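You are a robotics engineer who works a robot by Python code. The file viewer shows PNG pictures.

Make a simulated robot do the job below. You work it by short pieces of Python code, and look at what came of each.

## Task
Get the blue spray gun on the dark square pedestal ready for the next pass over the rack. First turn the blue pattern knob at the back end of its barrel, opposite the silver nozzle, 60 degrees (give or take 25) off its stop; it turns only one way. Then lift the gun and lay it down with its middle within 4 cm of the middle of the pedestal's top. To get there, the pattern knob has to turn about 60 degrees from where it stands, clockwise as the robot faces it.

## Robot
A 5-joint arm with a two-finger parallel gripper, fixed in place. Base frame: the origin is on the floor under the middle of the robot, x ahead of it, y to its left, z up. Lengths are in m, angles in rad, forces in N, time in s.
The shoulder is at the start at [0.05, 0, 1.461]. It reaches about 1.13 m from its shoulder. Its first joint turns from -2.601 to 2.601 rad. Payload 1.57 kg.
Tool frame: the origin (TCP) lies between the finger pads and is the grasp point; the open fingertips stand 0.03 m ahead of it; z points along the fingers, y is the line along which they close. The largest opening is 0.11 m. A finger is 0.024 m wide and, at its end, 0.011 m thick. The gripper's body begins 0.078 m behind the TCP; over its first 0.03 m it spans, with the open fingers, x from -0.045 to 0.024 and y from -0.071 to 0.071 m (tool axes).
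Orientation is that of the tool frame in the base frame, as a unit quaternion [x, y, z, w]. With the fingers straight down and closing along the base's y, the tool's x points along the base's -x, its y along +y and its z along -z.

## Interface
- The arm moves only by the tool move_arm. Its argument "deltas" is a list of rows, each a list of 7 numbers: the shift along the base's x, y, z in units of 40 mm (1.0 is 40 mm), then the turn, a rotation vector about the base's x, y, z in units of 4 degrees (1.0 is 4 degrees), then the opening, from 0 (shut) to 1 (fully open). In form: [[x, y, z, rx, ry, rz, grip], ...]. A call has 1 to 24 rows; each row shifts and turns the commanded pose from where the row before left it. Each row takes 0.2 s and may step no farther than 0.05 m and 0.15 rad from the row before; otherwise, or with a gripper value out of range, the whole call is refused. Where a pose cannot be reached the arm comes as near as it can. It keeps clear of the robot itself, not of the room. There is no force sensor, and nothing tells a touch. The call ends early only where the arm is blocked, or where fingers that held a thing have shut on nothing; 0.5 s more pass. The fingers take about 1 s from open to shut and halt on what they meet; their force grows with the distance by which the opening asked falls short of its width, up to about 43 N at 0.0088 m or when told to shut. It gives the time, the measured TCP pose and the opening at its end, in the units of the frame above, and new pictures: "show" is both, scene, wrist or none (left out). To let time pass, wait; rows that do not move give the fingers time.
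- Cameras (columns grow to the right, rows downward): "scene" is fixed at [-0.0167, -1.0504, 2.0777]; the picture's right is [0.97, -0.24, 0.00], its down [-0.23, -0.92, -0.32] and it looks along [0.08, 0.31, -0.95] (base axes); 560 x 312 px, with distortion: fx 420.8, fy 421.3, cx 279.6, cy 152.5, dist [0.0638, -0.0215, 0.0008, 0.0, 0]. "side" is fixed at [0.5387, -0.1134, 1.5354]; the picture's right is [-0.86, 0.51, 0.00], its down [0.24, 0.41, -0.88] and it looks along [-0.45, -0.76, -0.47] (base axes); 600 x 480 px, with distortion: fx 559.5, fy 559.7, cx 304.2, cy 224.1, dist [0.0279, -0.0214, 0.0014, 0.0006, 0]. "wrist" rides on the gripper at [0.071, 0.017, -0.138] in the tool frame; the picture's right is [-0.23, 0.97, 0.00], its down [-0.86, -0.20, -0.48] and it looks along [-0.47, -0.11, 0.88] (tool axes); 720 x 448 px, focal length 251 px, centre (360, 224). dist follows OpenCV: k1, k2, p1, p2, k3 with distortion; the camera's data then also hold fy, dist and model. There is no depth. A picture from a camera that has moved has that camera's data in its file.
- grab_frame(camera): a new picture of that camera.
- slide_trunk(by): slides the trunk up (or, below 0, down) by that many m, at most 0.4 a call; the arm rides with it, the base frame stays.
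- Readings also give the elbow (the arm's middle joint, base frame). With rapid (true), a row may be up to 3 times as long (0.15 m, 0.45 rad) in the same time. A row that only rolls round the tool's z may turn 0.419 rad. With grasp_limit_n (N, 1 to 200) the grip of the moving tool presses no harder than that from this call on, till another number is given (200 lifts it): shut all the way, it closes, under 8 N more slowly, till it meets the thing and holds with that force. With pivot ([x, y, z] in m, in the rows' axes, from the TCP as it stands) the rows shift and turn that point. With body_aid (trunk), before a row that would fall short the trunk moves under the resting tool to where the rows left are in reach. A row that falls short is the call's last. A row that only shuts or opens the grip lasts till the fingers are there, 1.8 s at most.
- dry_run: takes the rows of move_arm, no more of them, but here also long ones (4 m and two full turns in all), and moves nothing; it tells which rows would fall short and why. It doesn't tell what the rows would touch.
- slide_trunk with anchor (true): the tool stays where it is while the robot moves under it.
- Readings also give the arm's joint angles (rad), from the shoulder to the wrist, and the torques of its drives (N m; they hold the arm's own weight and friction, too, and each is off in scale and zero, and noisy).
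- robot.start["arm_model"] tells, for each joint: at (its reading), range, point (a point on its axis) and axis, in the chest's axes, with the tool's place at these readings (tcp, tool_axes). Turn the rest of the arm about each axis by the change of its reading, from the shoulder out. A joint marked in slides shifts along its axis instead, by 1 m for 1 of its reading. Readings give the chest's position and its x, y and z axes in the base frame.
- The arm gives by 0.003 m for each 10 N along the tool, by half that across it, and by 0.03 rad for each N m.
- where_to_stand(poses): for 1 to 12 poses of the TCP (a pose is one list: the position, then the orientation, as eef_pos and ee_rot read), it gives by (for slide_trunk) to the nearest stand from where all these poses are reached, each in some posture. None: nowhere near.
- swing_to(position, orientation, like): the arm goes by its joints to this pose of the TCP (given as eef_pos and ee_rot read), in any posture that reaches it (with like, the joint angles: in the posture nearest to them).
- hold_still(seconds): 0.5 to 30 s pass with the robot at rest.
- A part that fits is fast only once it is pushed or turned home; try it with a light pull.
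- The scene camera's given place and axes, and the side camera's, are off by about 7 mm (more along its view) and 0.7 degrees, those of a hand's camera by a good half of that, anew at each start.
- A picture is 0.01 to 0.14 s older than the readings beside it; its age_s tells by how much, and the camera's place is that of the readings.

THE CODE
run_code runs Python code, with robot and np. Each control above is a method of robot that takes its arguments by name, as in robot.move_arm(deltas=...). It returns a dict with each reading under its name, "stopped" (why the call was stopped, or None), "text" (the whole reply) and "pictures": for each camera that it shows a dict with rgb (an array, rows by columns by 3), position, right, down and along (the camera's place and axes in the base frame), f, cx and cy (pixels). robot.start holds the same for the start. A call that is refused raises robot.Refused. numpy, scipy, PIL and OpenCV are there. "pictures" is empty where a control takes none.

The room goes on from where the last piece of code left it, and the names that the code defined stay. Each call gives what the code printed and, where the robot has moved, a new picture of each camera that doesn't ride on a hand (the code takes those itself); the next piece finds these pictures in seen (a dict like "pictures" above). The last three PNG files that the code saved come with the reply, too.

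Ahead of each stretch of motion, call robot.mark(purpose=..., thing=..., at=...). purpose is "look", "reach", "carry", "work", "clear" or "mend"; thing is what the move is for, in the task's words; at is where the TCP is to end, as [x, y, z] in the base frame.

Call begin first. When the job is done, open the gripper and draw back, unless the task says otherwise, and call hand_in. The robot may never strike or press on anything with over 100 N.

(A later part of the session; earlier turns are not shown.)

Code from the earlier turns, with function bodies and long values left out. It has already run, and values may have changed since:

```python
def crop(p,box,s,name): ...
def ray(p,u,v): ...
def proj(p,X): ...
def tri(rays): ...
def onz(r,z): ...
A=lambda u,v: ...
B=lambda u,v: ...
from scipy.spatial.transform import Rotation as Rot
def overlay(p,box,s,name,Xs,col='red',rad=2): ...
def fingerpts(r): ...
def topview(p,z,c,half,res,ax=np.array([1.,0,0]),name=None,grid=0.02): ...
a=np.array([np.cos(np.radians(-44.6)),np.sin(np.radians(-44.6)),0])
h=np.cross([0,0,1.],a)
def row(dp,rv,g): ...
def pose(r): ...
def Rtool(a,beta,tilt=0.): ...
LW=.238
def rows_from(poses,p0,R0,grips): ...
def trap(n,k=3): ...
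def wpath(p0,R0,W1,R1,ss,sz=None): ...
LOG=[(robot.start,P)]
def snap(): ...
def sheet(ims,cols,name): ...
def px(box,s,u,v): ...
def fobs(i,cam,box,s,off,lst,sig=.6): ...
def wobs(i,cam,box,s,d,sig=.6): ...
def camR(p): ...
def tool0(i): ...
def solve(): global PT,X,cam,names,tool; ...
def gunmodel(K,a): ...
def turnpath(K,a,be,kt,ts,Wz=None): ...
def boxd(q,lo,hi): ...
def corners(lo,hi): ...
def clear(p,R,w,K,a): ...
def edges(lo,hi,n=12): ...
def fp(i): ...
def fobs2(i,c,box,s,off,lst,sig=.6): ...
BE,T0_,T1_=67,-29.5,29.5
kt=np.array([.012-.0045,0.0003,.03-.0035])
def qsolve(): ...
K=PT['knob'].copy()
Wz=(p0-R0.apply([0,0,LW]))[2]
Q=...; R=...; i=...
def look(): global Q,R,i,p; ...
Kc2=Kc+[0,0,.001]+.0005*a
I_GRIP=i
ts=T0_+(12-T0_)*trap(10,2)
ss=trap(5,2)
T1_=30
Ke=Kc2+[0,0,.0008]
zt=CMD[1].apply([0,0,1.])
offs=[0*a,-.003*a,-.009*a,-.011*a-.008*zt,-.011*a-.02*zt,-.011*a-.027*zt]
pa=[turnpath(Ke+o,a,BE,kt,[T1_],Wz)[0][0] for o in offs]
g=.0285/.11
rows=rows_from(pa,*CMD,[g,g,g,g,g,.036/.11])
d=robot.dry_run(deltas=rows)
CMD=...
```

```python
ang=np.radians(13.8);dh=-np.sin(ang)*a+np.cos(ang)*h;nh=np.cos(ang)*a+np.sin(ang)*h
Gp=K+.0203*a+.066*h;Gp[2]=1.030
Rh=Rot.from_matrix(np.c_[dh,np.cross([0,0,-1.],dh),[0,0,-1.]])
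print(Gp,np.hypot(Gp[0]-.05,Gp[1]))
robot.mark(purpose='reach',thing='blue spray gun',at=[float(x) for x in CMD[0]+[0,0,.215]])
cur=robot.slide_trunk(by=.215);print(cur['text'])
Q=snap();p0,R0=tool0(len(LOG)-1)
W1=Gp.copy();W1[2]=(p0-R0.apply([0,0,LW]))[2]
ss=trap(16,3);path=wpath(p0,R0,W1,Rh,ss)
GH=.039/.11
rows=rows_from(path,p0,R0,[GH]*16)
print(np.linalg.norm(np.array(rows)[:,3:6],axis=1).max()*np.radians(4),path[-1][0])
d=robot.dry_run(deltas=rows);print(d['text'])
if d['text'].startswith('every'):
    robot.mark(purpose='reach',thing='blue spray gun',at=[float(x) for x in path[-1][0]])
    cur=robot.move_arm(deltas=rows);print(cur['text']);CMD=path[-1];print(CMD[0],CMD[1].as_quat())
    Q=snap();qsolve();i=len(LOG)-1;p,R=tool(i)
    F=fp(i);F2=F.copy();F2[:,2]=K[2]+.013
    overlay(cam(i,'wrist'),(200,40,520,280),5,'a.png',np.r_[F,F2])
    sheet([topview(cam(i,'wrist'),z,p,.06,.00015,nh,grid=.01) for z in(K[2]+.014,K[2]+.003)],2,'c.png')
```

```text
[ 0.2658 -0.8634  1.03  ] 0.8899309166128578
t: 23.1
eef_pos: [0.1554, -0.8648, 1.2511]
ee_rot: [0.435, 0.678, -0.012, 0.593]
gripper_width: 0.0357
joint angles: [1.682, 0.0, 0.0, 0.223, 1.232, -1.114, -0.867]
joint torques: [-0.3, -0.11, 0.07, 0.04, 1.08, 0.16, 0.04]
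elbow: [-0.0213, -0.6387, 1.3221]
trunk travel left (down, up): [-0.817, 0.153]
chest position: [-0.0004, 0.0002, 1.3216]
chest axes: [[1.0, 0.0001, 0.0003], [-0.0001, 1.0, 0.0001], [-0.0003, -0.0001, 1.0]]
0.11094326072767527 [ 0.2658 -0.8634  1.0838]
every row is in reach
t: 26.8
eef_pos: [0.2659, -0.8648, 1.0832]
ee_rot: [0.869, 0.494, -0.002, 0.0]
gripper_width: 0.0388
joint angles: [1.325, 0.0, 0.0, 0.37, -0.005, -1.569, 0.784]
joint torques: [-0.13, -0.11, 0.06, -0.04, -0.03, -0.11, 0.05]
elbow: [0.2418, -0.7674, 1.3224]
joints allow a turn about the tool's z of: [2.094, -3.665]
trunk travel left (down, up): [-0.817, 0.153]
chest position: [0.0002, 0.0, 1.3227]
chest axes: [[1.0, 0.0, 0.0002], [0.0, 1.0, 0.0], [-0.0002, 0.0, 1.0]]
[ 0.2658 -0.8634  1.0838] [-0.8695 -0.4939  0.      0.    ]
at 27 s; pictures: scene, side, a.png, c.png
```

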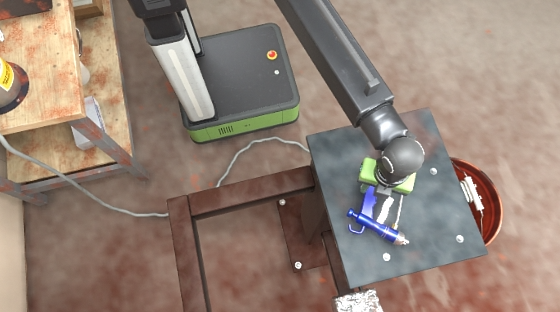

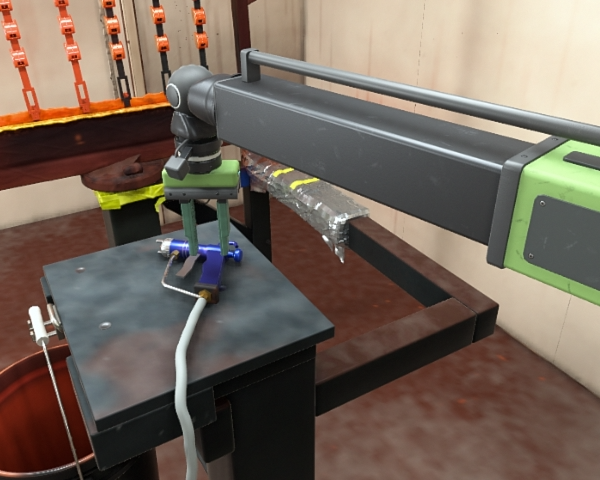

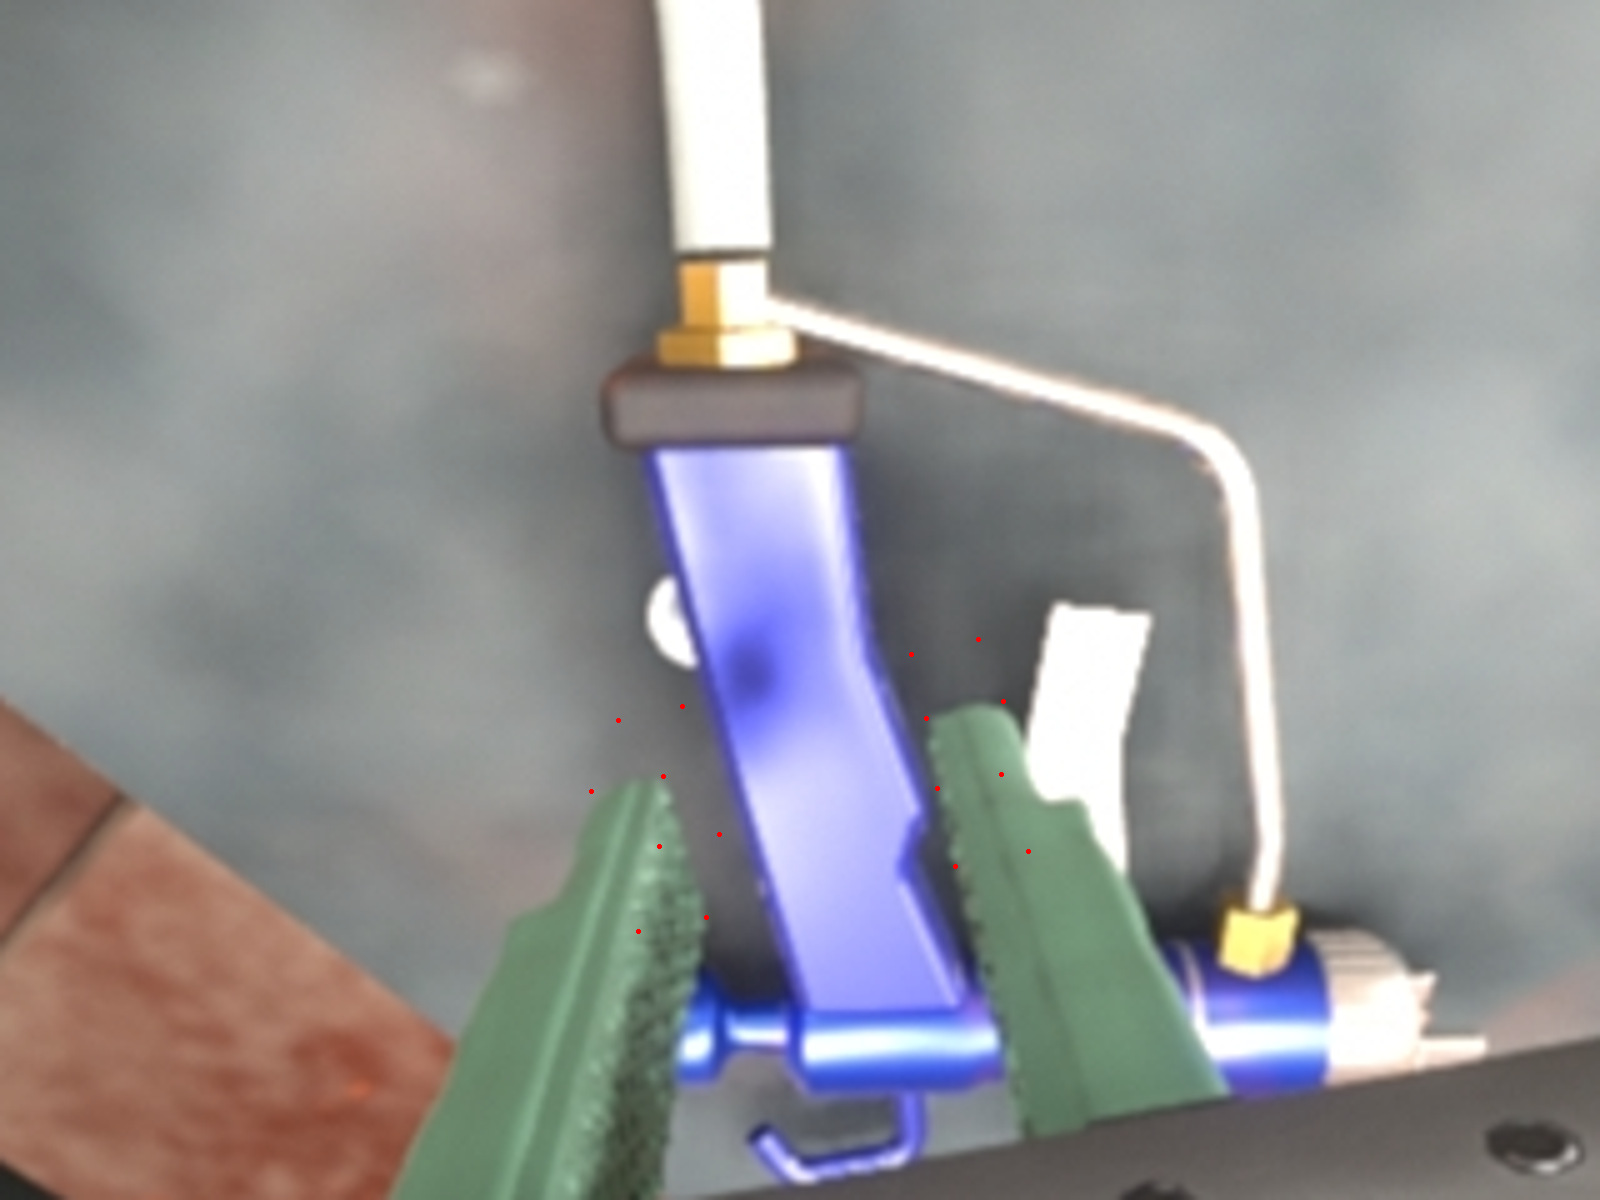

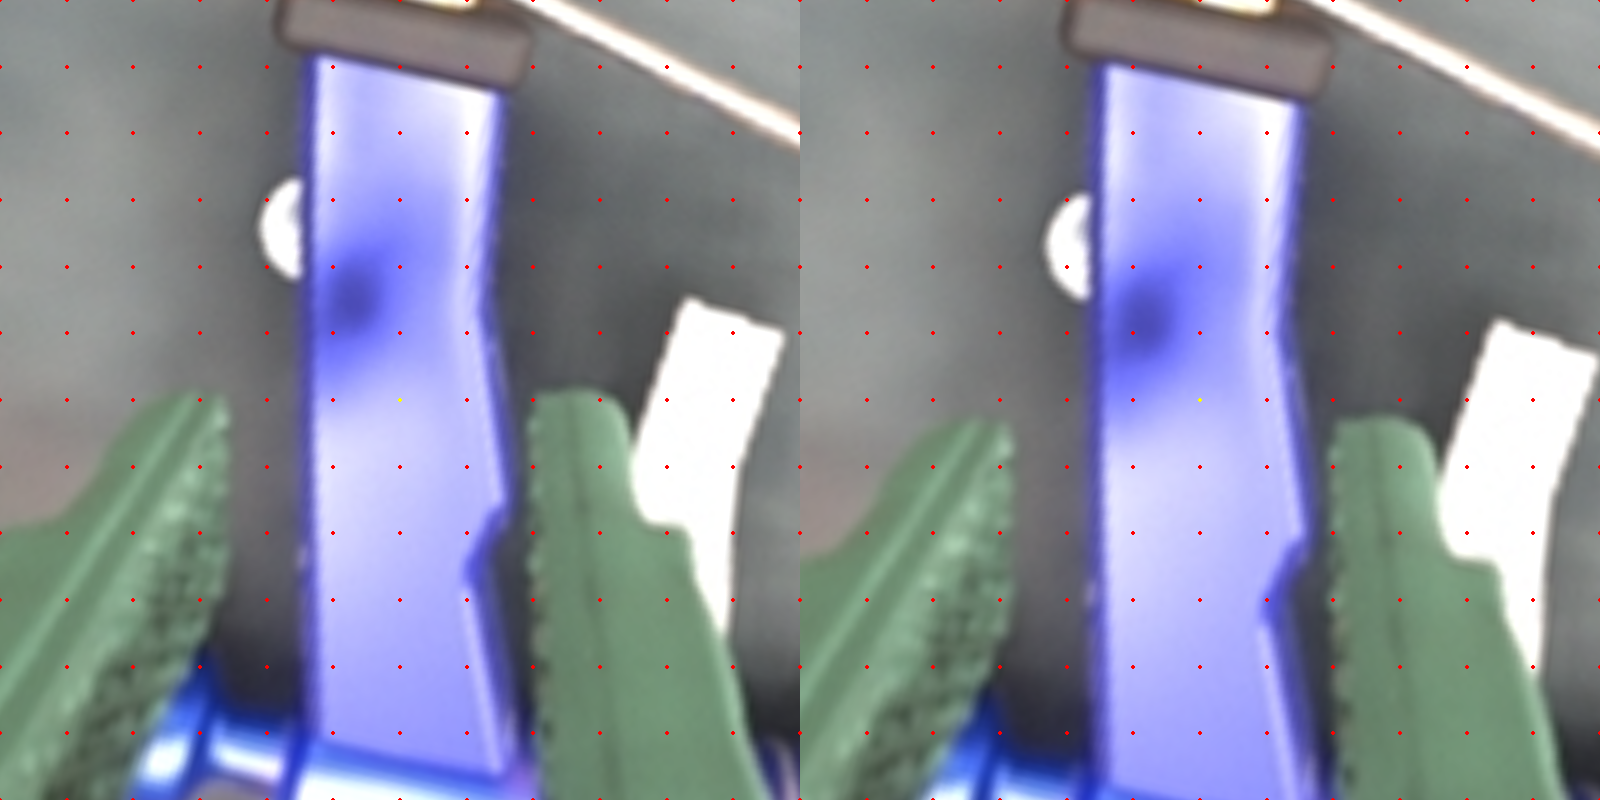

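```python
robot.mark(purpose='reach',thing='blue spray gun',at=[float(x) for x in Gp])
cur=robot.slide_trunk(by=-.023);print(cur['text'])
def look2():
    global Q,i,p,R
    Q=snap();qsolve();i=len(LOG)-1;p,R=tool(i);print(p)
    F=fp(i);F2=F.copy();F2[:,2]=K[2]+.013
    overlay(cam(i,'wrist'),(200,40,520,280),5,'a.png',np.r_[F,F2])
    overlay(cam(i,'side'),(130,180,280,330),6,'b.png',F)
look2()
```

```text
t: 27.8
eef_pos: [0.2653, -0.8637, 1.0611]
ee_rot: [0.869, 0.495, -0.002, 0.0]
gripper_width: 0.0388
joint angles: [1.325, 0.0, 0.0, 0.37, -0.003, -1.571, 0.782]
joint torques: [0.3, -0.1, 0.08, -0.35, 0.02, -0.01, 0.02]
elbow: [0.2426, -0.7684, 1.3003]
trunk travel left (down, up): [-0.794, 0.176]
chest position: [-0.001, -0.0006, 1.2987]
chest axes: [[1.0, 0.0, 0.0002], [0.0, 1.0, 0.0], [-0.0002, 0.0, 1.0]]
[ 0.2651 -0.8643  1.0611]
at 28 s; pictures: scene, side, a.png, b.png
```

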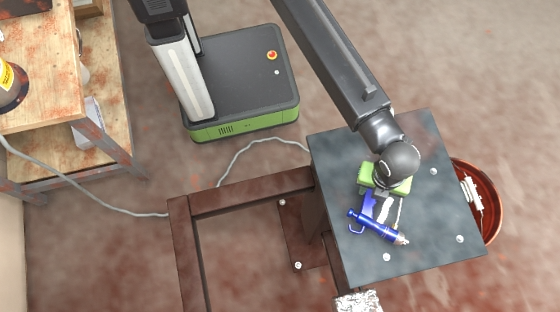

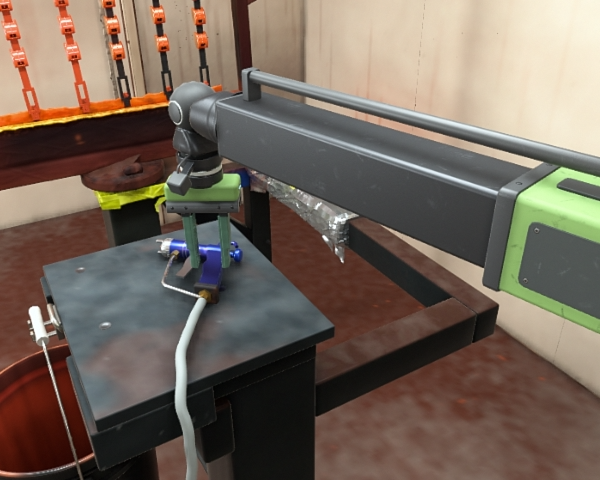

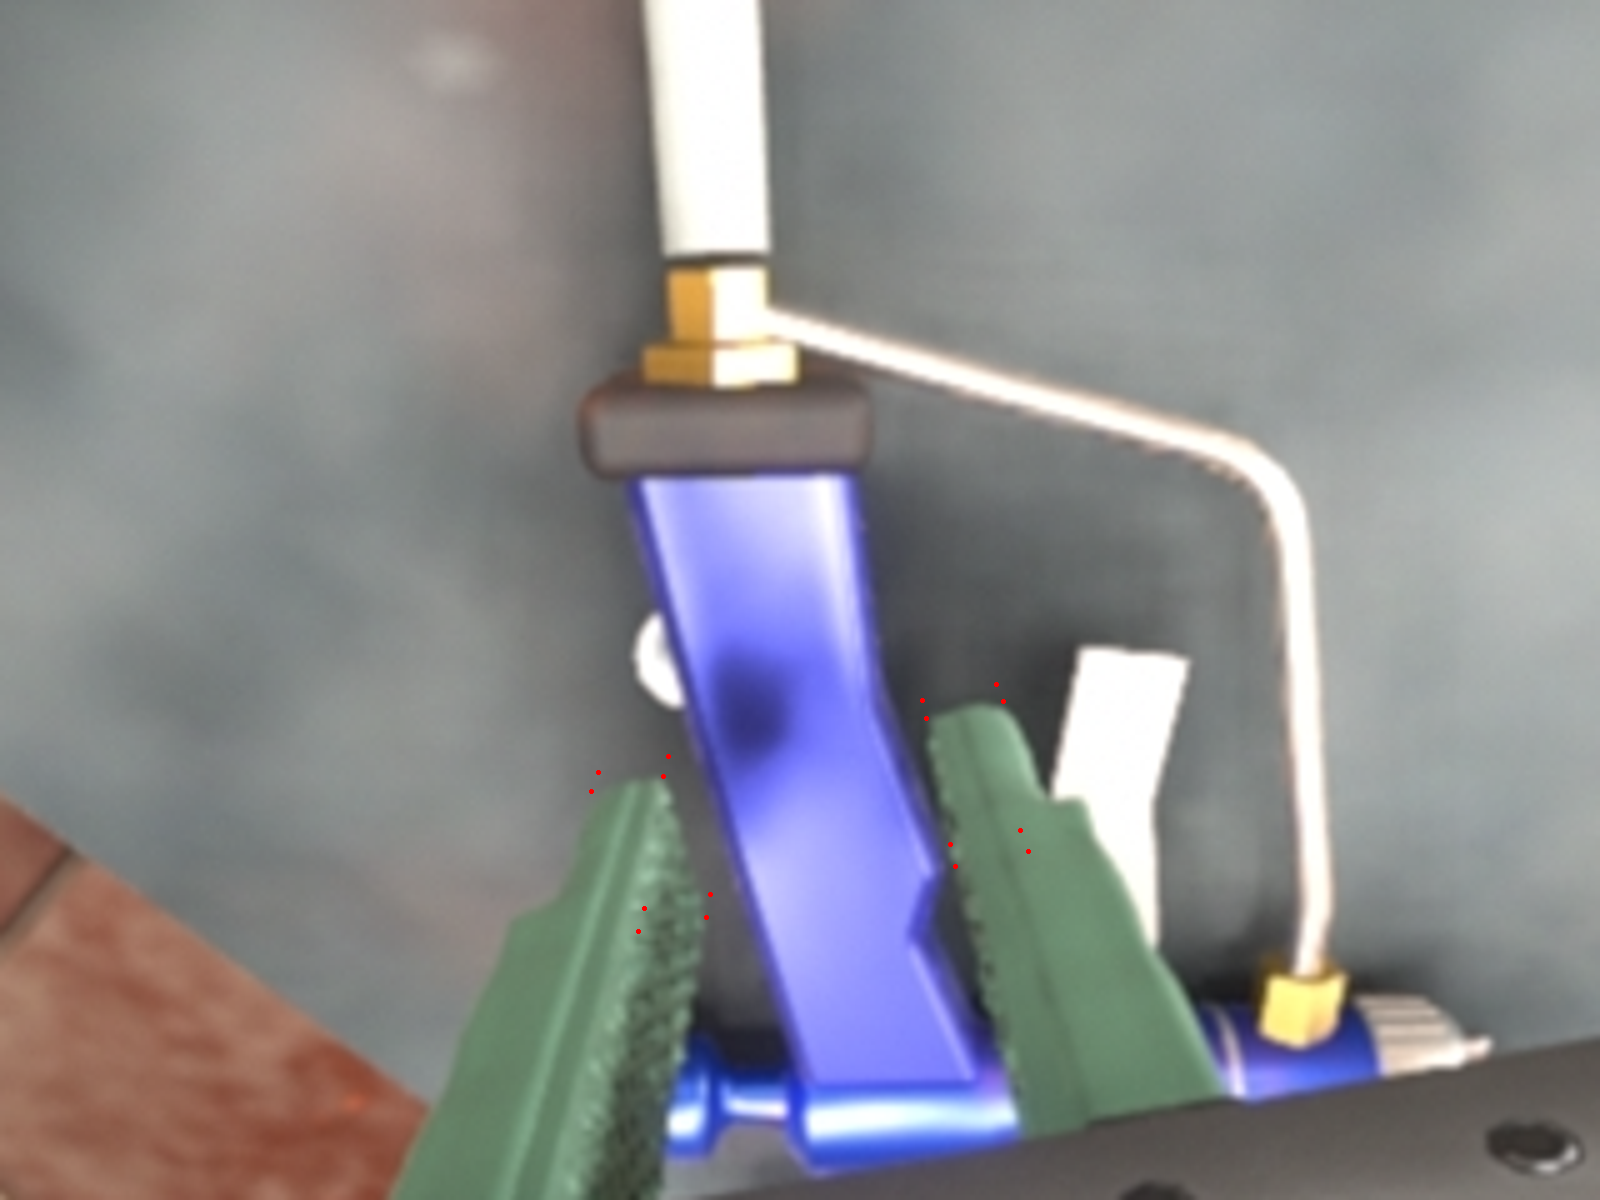

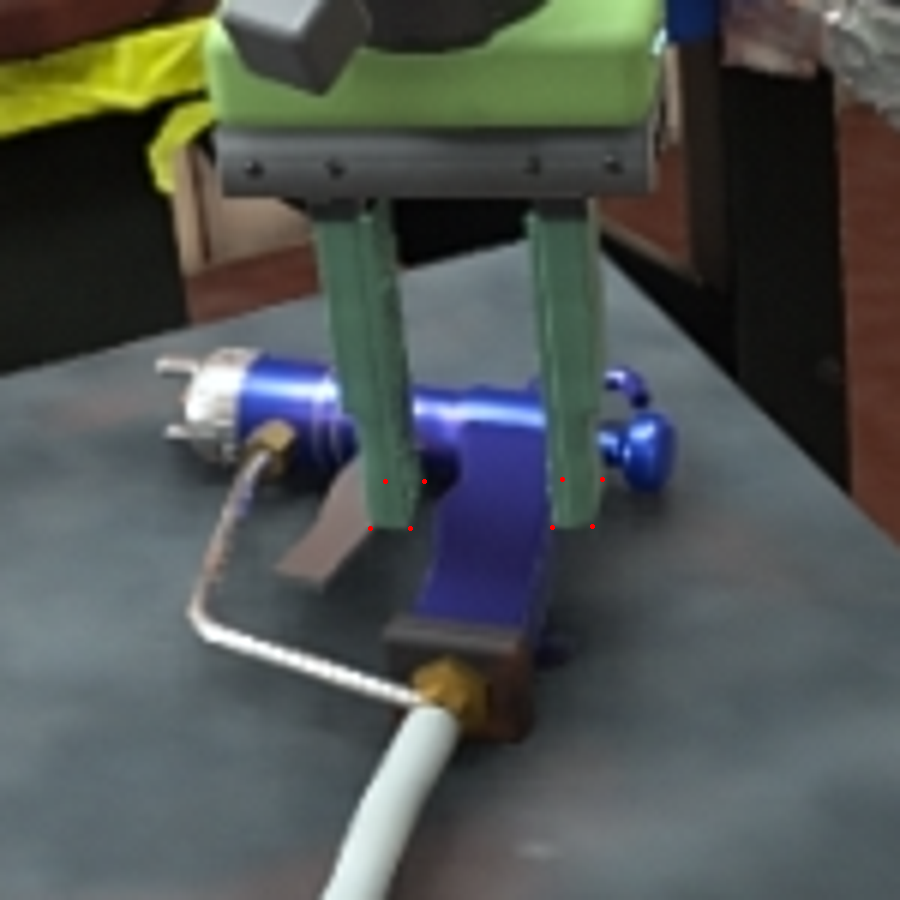

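```python
robot.mark(purpose='reach',thing='blue spray gun',at=[float(x) for x in Gp])
cur=robot.slide_trunk(by=-.030);print(cur['text'])
if cur['stopped'] is None and cur['eef_pos'][2]<1.034:
    cur=robot.move_arm(deltas=[[0,0,0,0,0,0,0]],grasp_limit_n=200);print(cur['text'])
look2();I_G2=i
```

```text
t: 28.7
eef_pos: [0.2663, -0.8649, 1.0305]
ee_rot: [0.869, 0.495, -0.002, 0.0]
gripper_width: 0.0388
joint angles: [1.325, 0.0, 0.0, 0.37, -0.003, -1.571, 0.782]
joint torques: [0.31, -0.09, 0.06, 0.0, 0.01, -0.02, 0.02]
elbow: [0.244, -0.7654, 1.2713]
trunk travel left (down, up): [-0.764, 0.206]
chest position: [0.0002, -0.0005, 1.2697]
chest axes: [[1.0, 0.0, 0.0002], [0.0, 1.0, 0.0], [-0.0002, 0.0, 1.0]]
t: 29.6
eef_pos: [0.2664, -0.8649, 1.0305]
ee_rot: [0.869, 0.495, -0.002, 0.0]
gripper_width: 0.0293
joint angles: [1.325, 0.0, 0.0, 0.37, -0.003, -1.569, 0.78]
joint torques: [1.05, -0.12, 0.09, -0.15, -0.21, -0.13, 0.04]
elbow: [0.2425, -0.7673, 1.2698]
joints allow a turn about the tool's z of: [2.094, -3.665]
trunk travel left (down, up): [-0.764, 0.206]
chest position: [0.0003, -0.0004, 1.2698]
chest axes: [[1.0, 0.0, 0.0001], [0.0, 1.0, 0.0], [-0.0001, 0.0, 1.0]]
[ 0.2658 -0.8647  1.0306]
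at 30 s; pictures: scene, side, a.png, b.png
```

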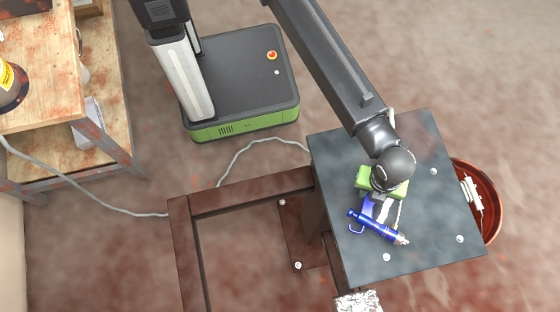

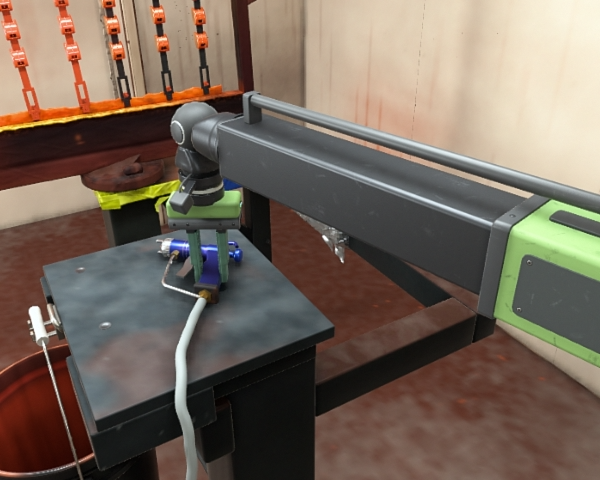

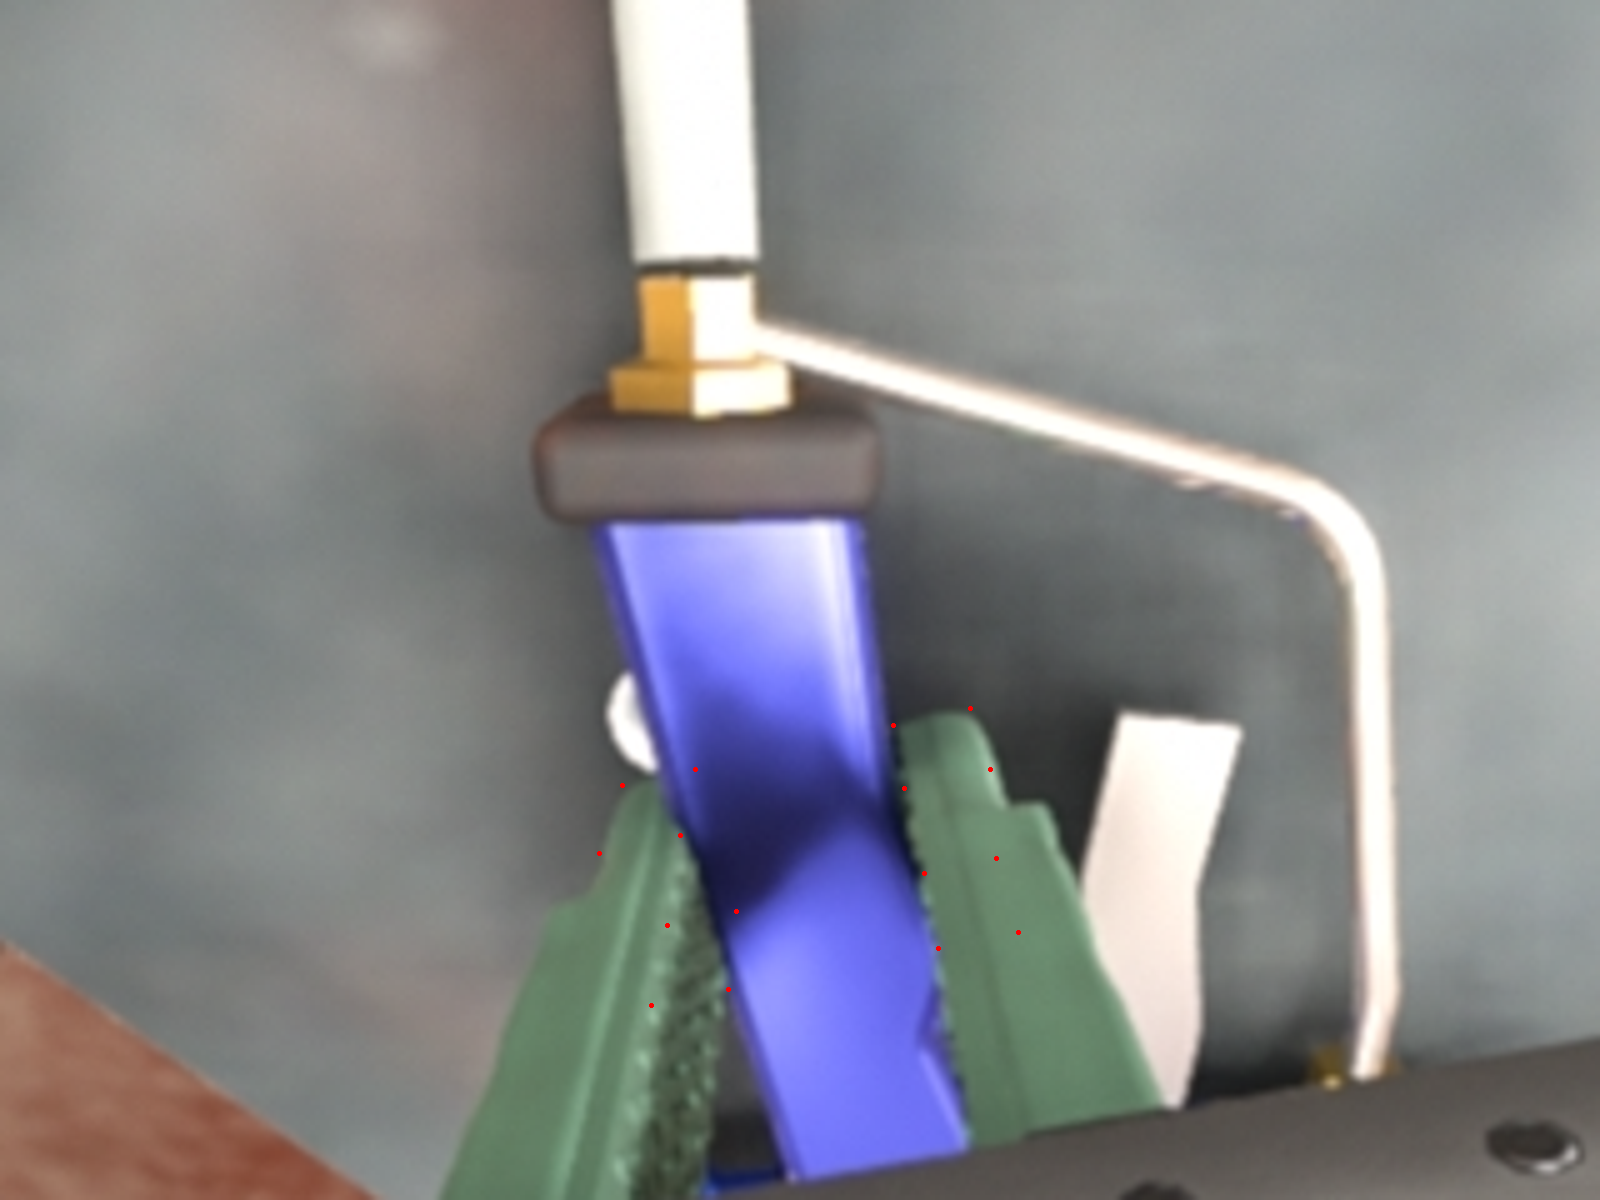

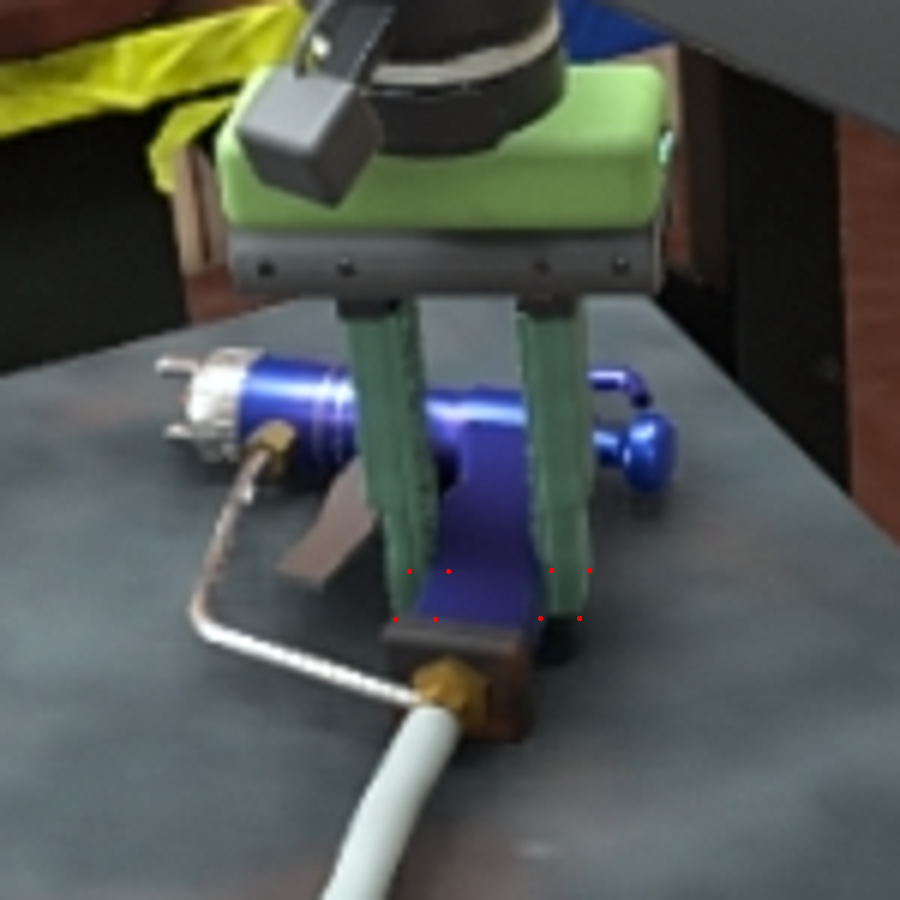

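```python
Cn=np.mean([PT[k] for k in PT if k.startswith('c_')],0);print('centre',Cn)
sh=np.array([.051,.036,0]);pg=p.copy()
robot.mark(purpose='carry',thing='blue spray gun',at=[float(x) for x in pg+sh])
cur=robot.slide_trunk(by=.08);print(cur['text'])
if cur['stopped'] is None and cur['gripper_width']>.025:
    ss=np.diff(np.r_[0,trap(6,3)])
    rows=[[float(x) for x in row(sh*s,np.zeros(3),0)] for s in ss]
    d=robot.dry_run(deltas=rows);print(d['text'])
    cur=robot.move_arm(deltas=rows);print(cur['text'])
look2();overlay(cam(i,'side'),(100,150,280,330),6,'b.png',[])
```

```text
centre [ 0.3275 -0.8657  0.993 ]
t: 31.1
eef_pos: [0.2651, -0.8647, 1.1113]
ee_rot: [0.869, 0.495, -0.003, -0.002]
gripper_width: 0.0293
joint angles: [1.325, 0.0, 0.0, 0.372, -0.007, -1.573, 0.78]
joint torques: [0.14, -0.15, 0.04, 0.76, 0.01, 0.16, 0.07]
elbow: [0.2412, -0.7673, 1.3492]
trunk travel left (down, up): [-0.844, 0.126]
chest position: [0.0009, -0.0003, 1.3503]
chest axes: [[1.0, 0.0, 0.0], [0.0, 1.0, 0.0004], [0.0, -0.0004, 1.0]]
every row is in reach
t: 32.9
eef_pos: [0.3182, -0.829, 1.1119]
ee_rot: [0.869, 0.495, -0.004, -0.002]
gripper_width: 0.0293
joint angles: [1.257, 0.0, 0.0, 0.351, -0.007, -1.573, 0.85]
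joint torques: [-0.37, -0.11, 0.04, 0.23, 0.14, 0.0, 0.05]
elbow: [0.2852, -0.732, 1.3499]
joints allow a turn about the tool's z of: [2.094, -3.84]
trunk travel left (down, up): [-0.844, 0.126]
chest position: [0.0009, -0.0004, 1.3508]
chest axes: [[1.0, 0.0, 0.0], [0.0, 1.0, 0.0005], [0.0, -0.0005, 1.0]]
[ 0.3178 -0.8287  1.1119]
at 33 s; pictures: scene, side, a.png, b.png
```

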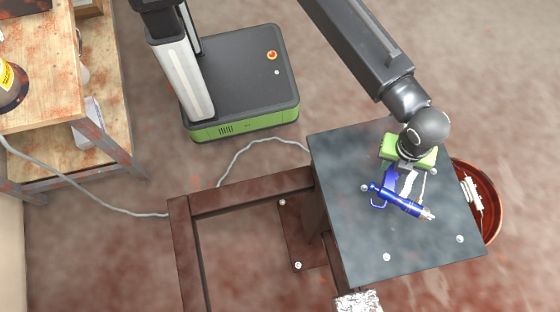

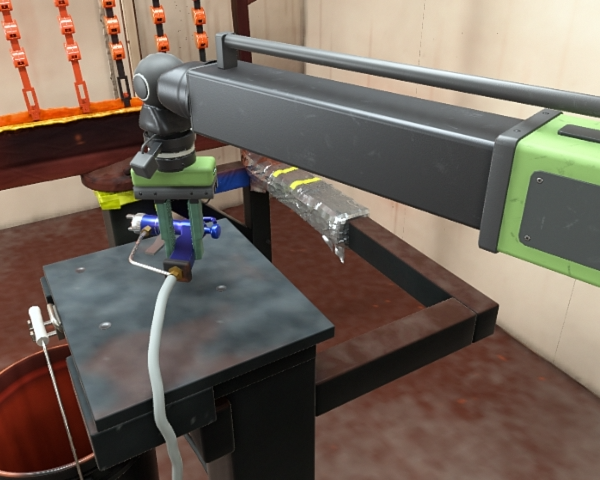

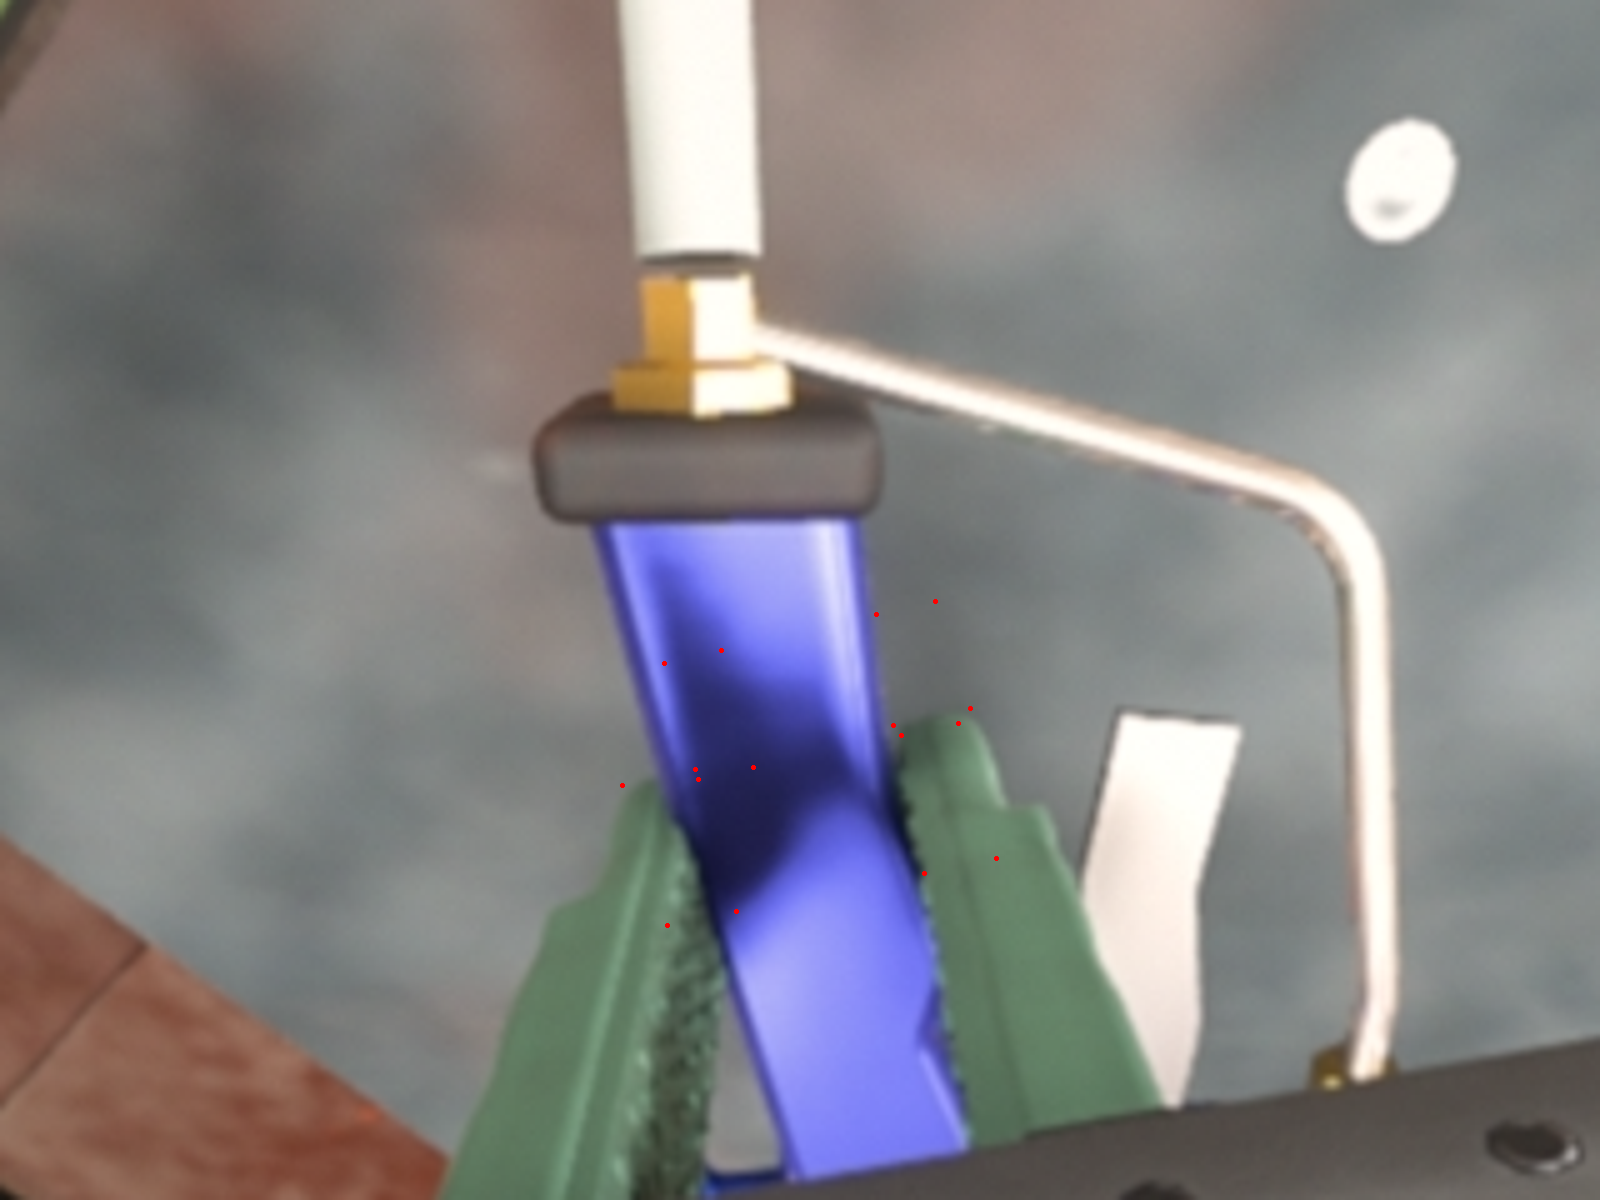

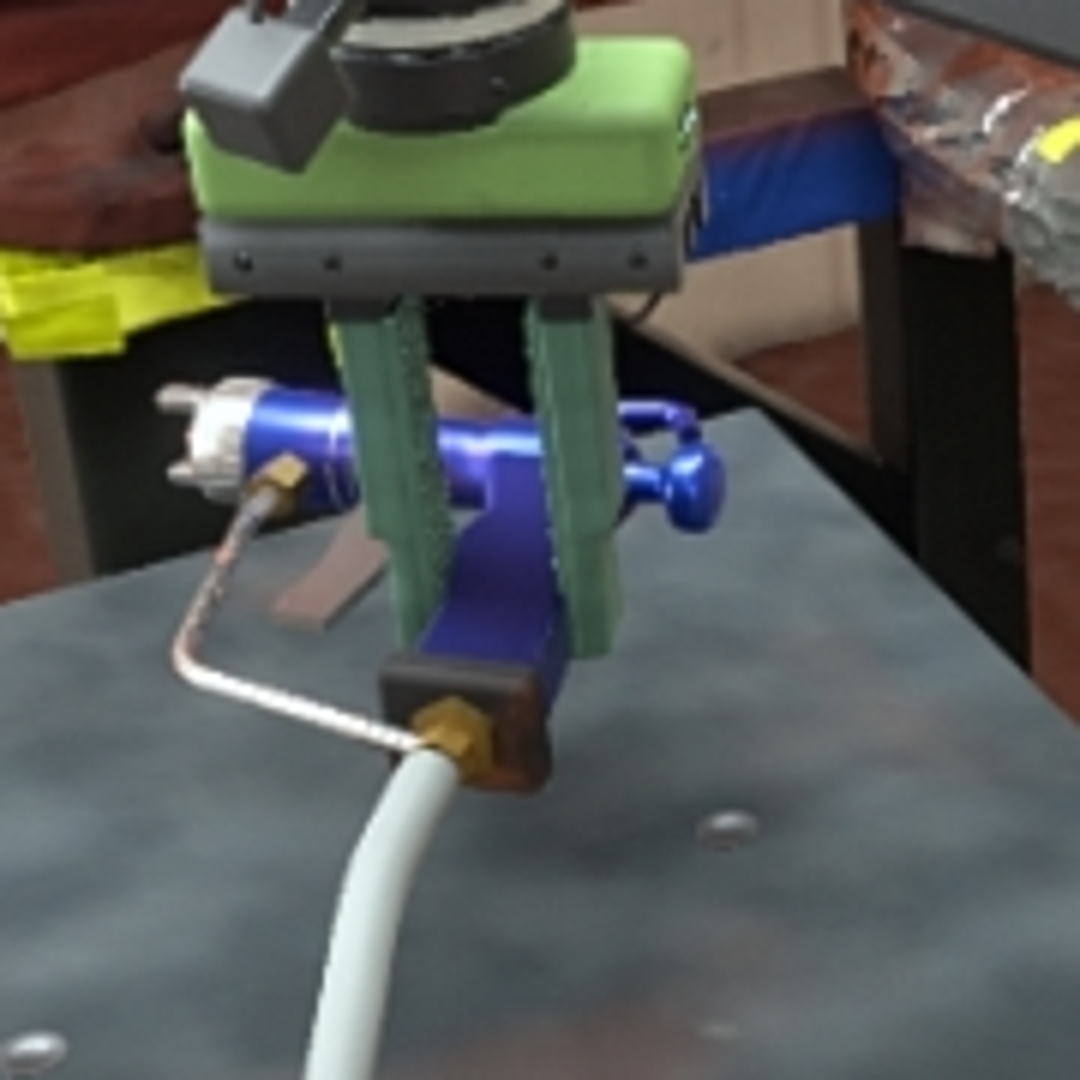

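```python
robot.mark(purpose='carry',thing='blue spray gun',at=[float(x) for x in pg+sh])
cur=robot.slide_trunk(by=-.0805);print(cur['text'])
look2();overlay(cam(i,'side'),(100,180,280,360),6,'b.png',[])
```

```text
t: 34.4
eef_pos: [0.317, -0.8276, 1.0319]
ee_rot: [0.869, 0.495, 0.0, -0.001]
gripper_width: 0.0293
joint angles: [1.258, 0.0, 0.0, 0.351, -0.002, -1.573, 0.848]
joint torques: [-0.27, -0.12, 0.05, -0.57, -0.04, -0.08, 0.09]
elbow: [0.284, -0.7343, 1.2702]
trunk travel left (down, up): [-0.764, 0.206]
chest position: [-0.0, 0.0001, 1.2693]
chest axes: [[1.0, 0.0, 0.0001], [0.0, 1.0, 0.0002], [-0.0001, -0.0002, 1.0]]
[ 0.3169 -0.8272  1.0322]
at 34 s; pictures: scene, side, a.png, b.png
```

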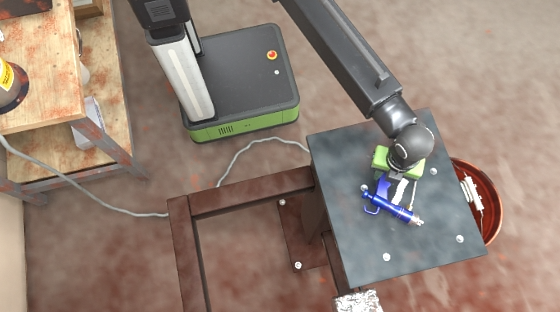

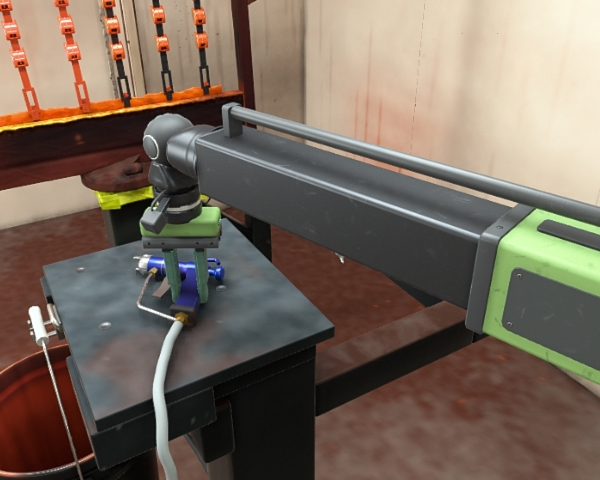

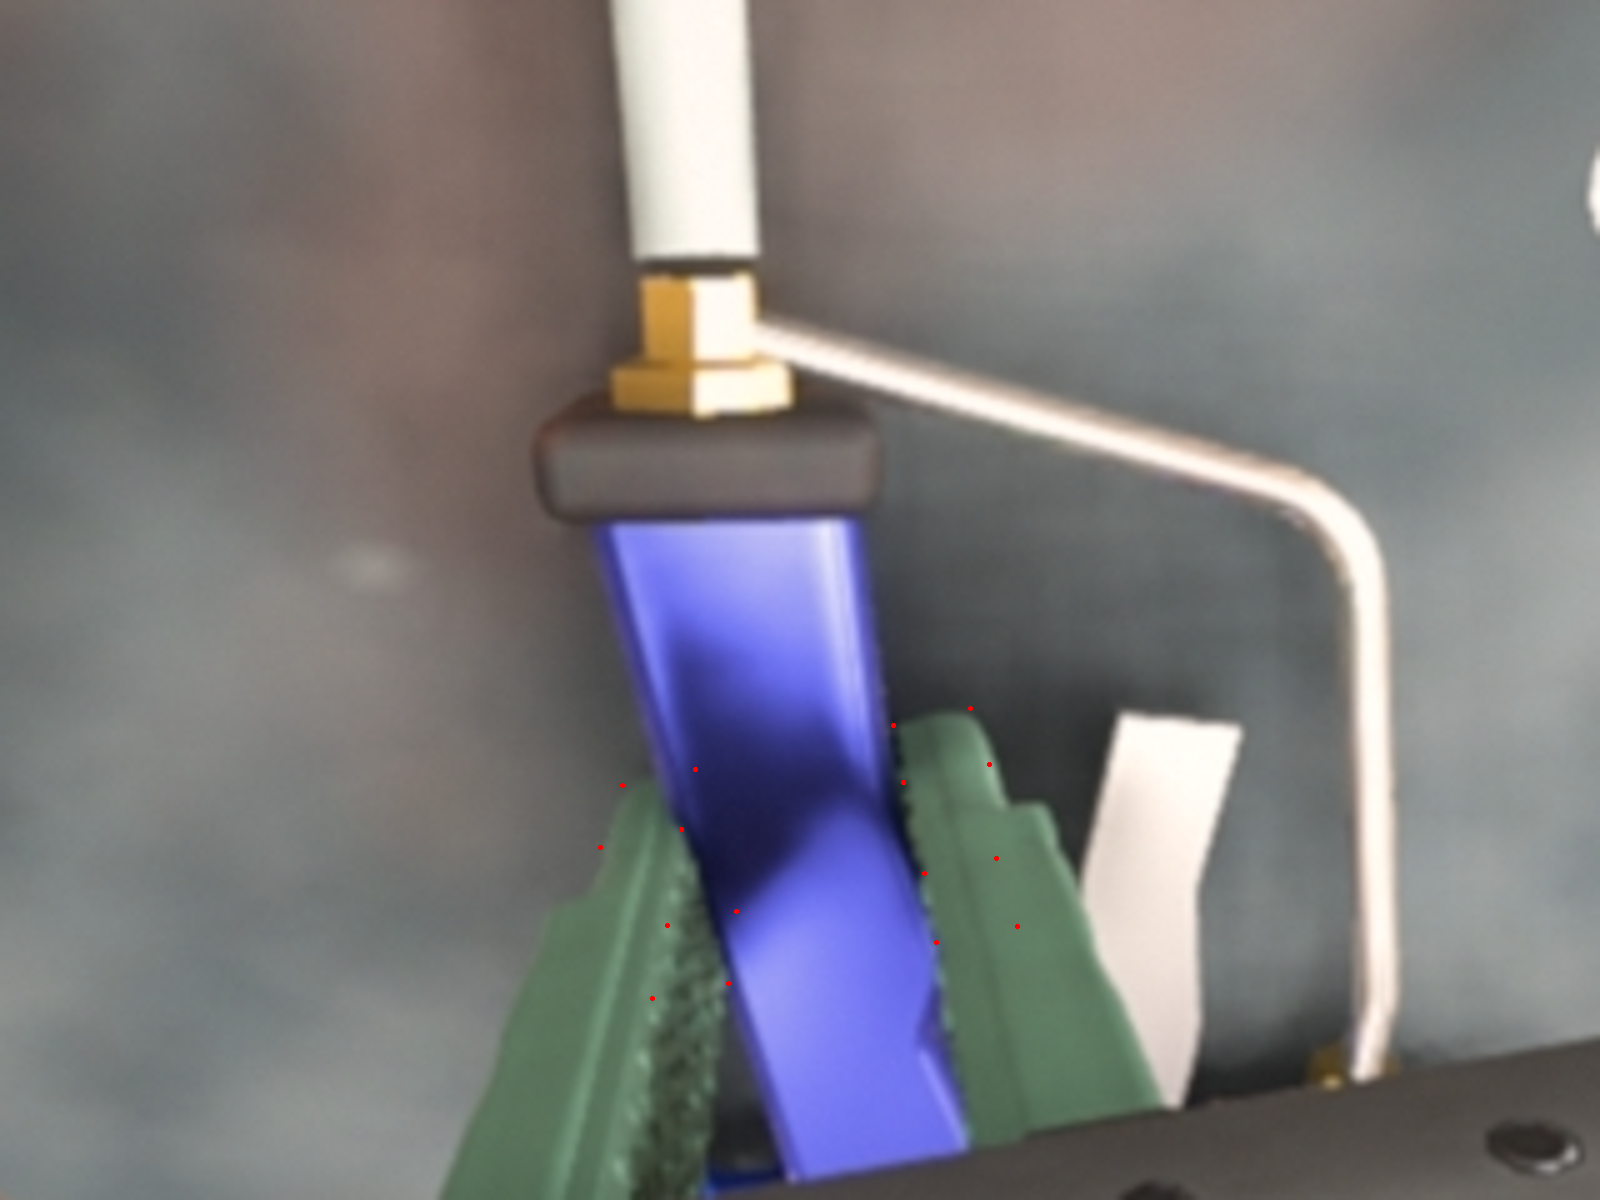

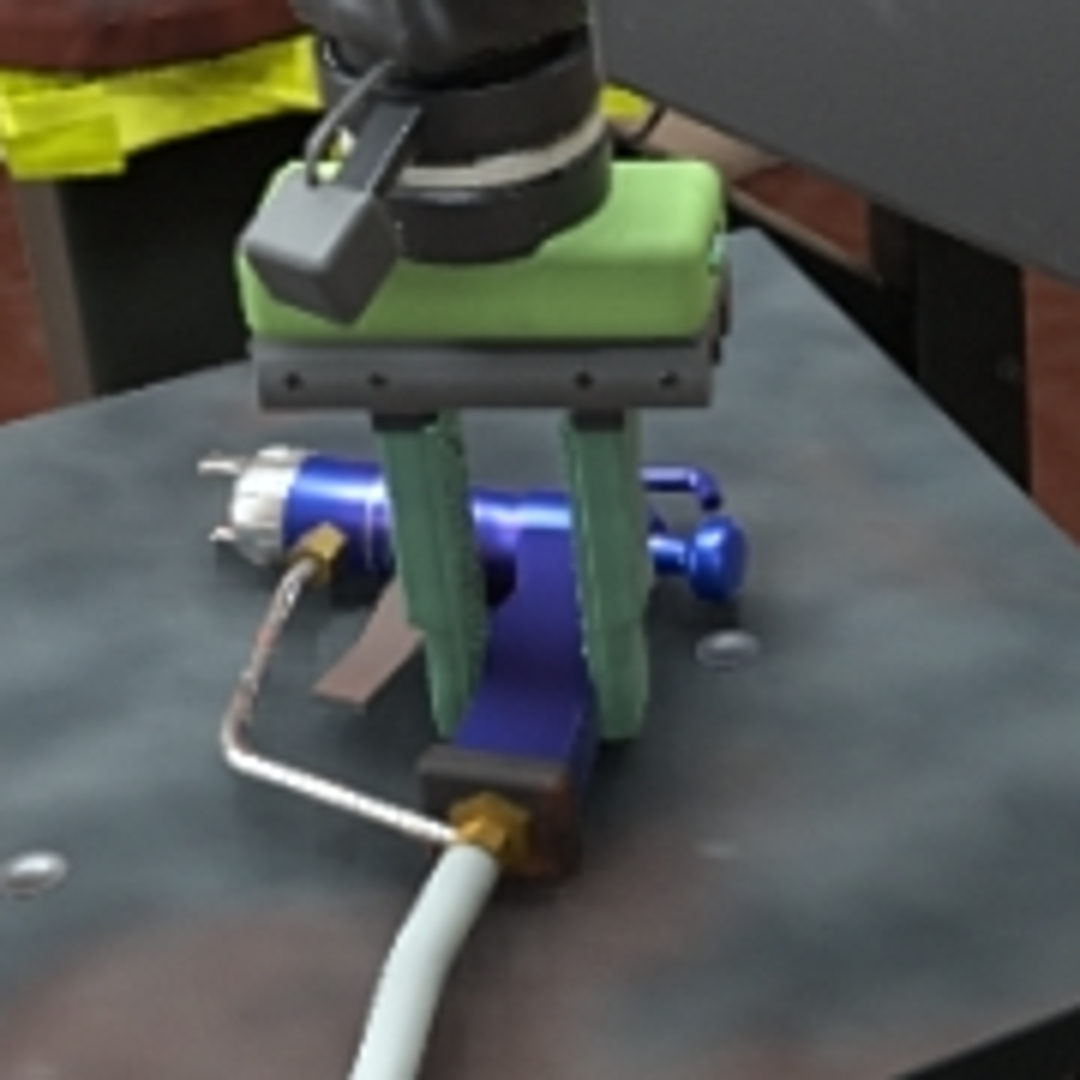

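```python
u=np.array([p[0]-.05,p[1],0]);u/=np.linalg.norm(u)
robot.mark(purpose='clear',thing='blue spray gun',at=[float(x) for x in p+[0,0,.13]-.08*u])
cur=robot.move_arm(deltas=[[0,0,0,0,0,0,GH]]);print(cur['gripper_width'])
if cur['gripper_width']>.035:
    cur=robot.slide_trunk(by=.13)
    s=trap(5,2);ds=np.diff(np.r_[0,s])
    cur=robot.move_arm(deltas=[[float(x) for x in row(-.08*u*d_,np.zeros(3),min(1.,GH+(1-GH)*s_))] for s_,d_ in zip(s,ds)]);print(cur['text'])
Q=snap();qsolve();i=len(LOG)-1
topview(cam(i,'scene'),K[2],Cn,.22,.0005,name='a.png')
topview(cam(i,'wrist'),K[2],Cn,.14,.0003,a,name='b.png')
```

```text
0.0395
t: 38.5
eef_pos: [0.2927, -0.7523, 1.1612]
ee_rot: [0.869, 0.494, -0.001, 0.002]
gripper_width: 0.1099
joint angles: [1.258, 0.0, 0.0, 0.269, -0.002, -1.567, 0.848]
joint torques: [0.39, -0.11, 0.07, -0.39, 0.01, -0.1, 0.02]
elbow: [0.2638, -0.6556, 1.4004]
joints allow a turn about the tool's z of: [2.094, -3.84]
trunk travel left (down, up): [-0.894, 0.076]
chest position: [-0.0008, -0.0004, 1.3983]
chest axes: [[1.0, 0.0, 0.0002], [0.0, 1.0, 0.0001], [-0.0002, -0.0001, 1.0]]
at 39 s; pictures: scene, side, a.png, b.png
```

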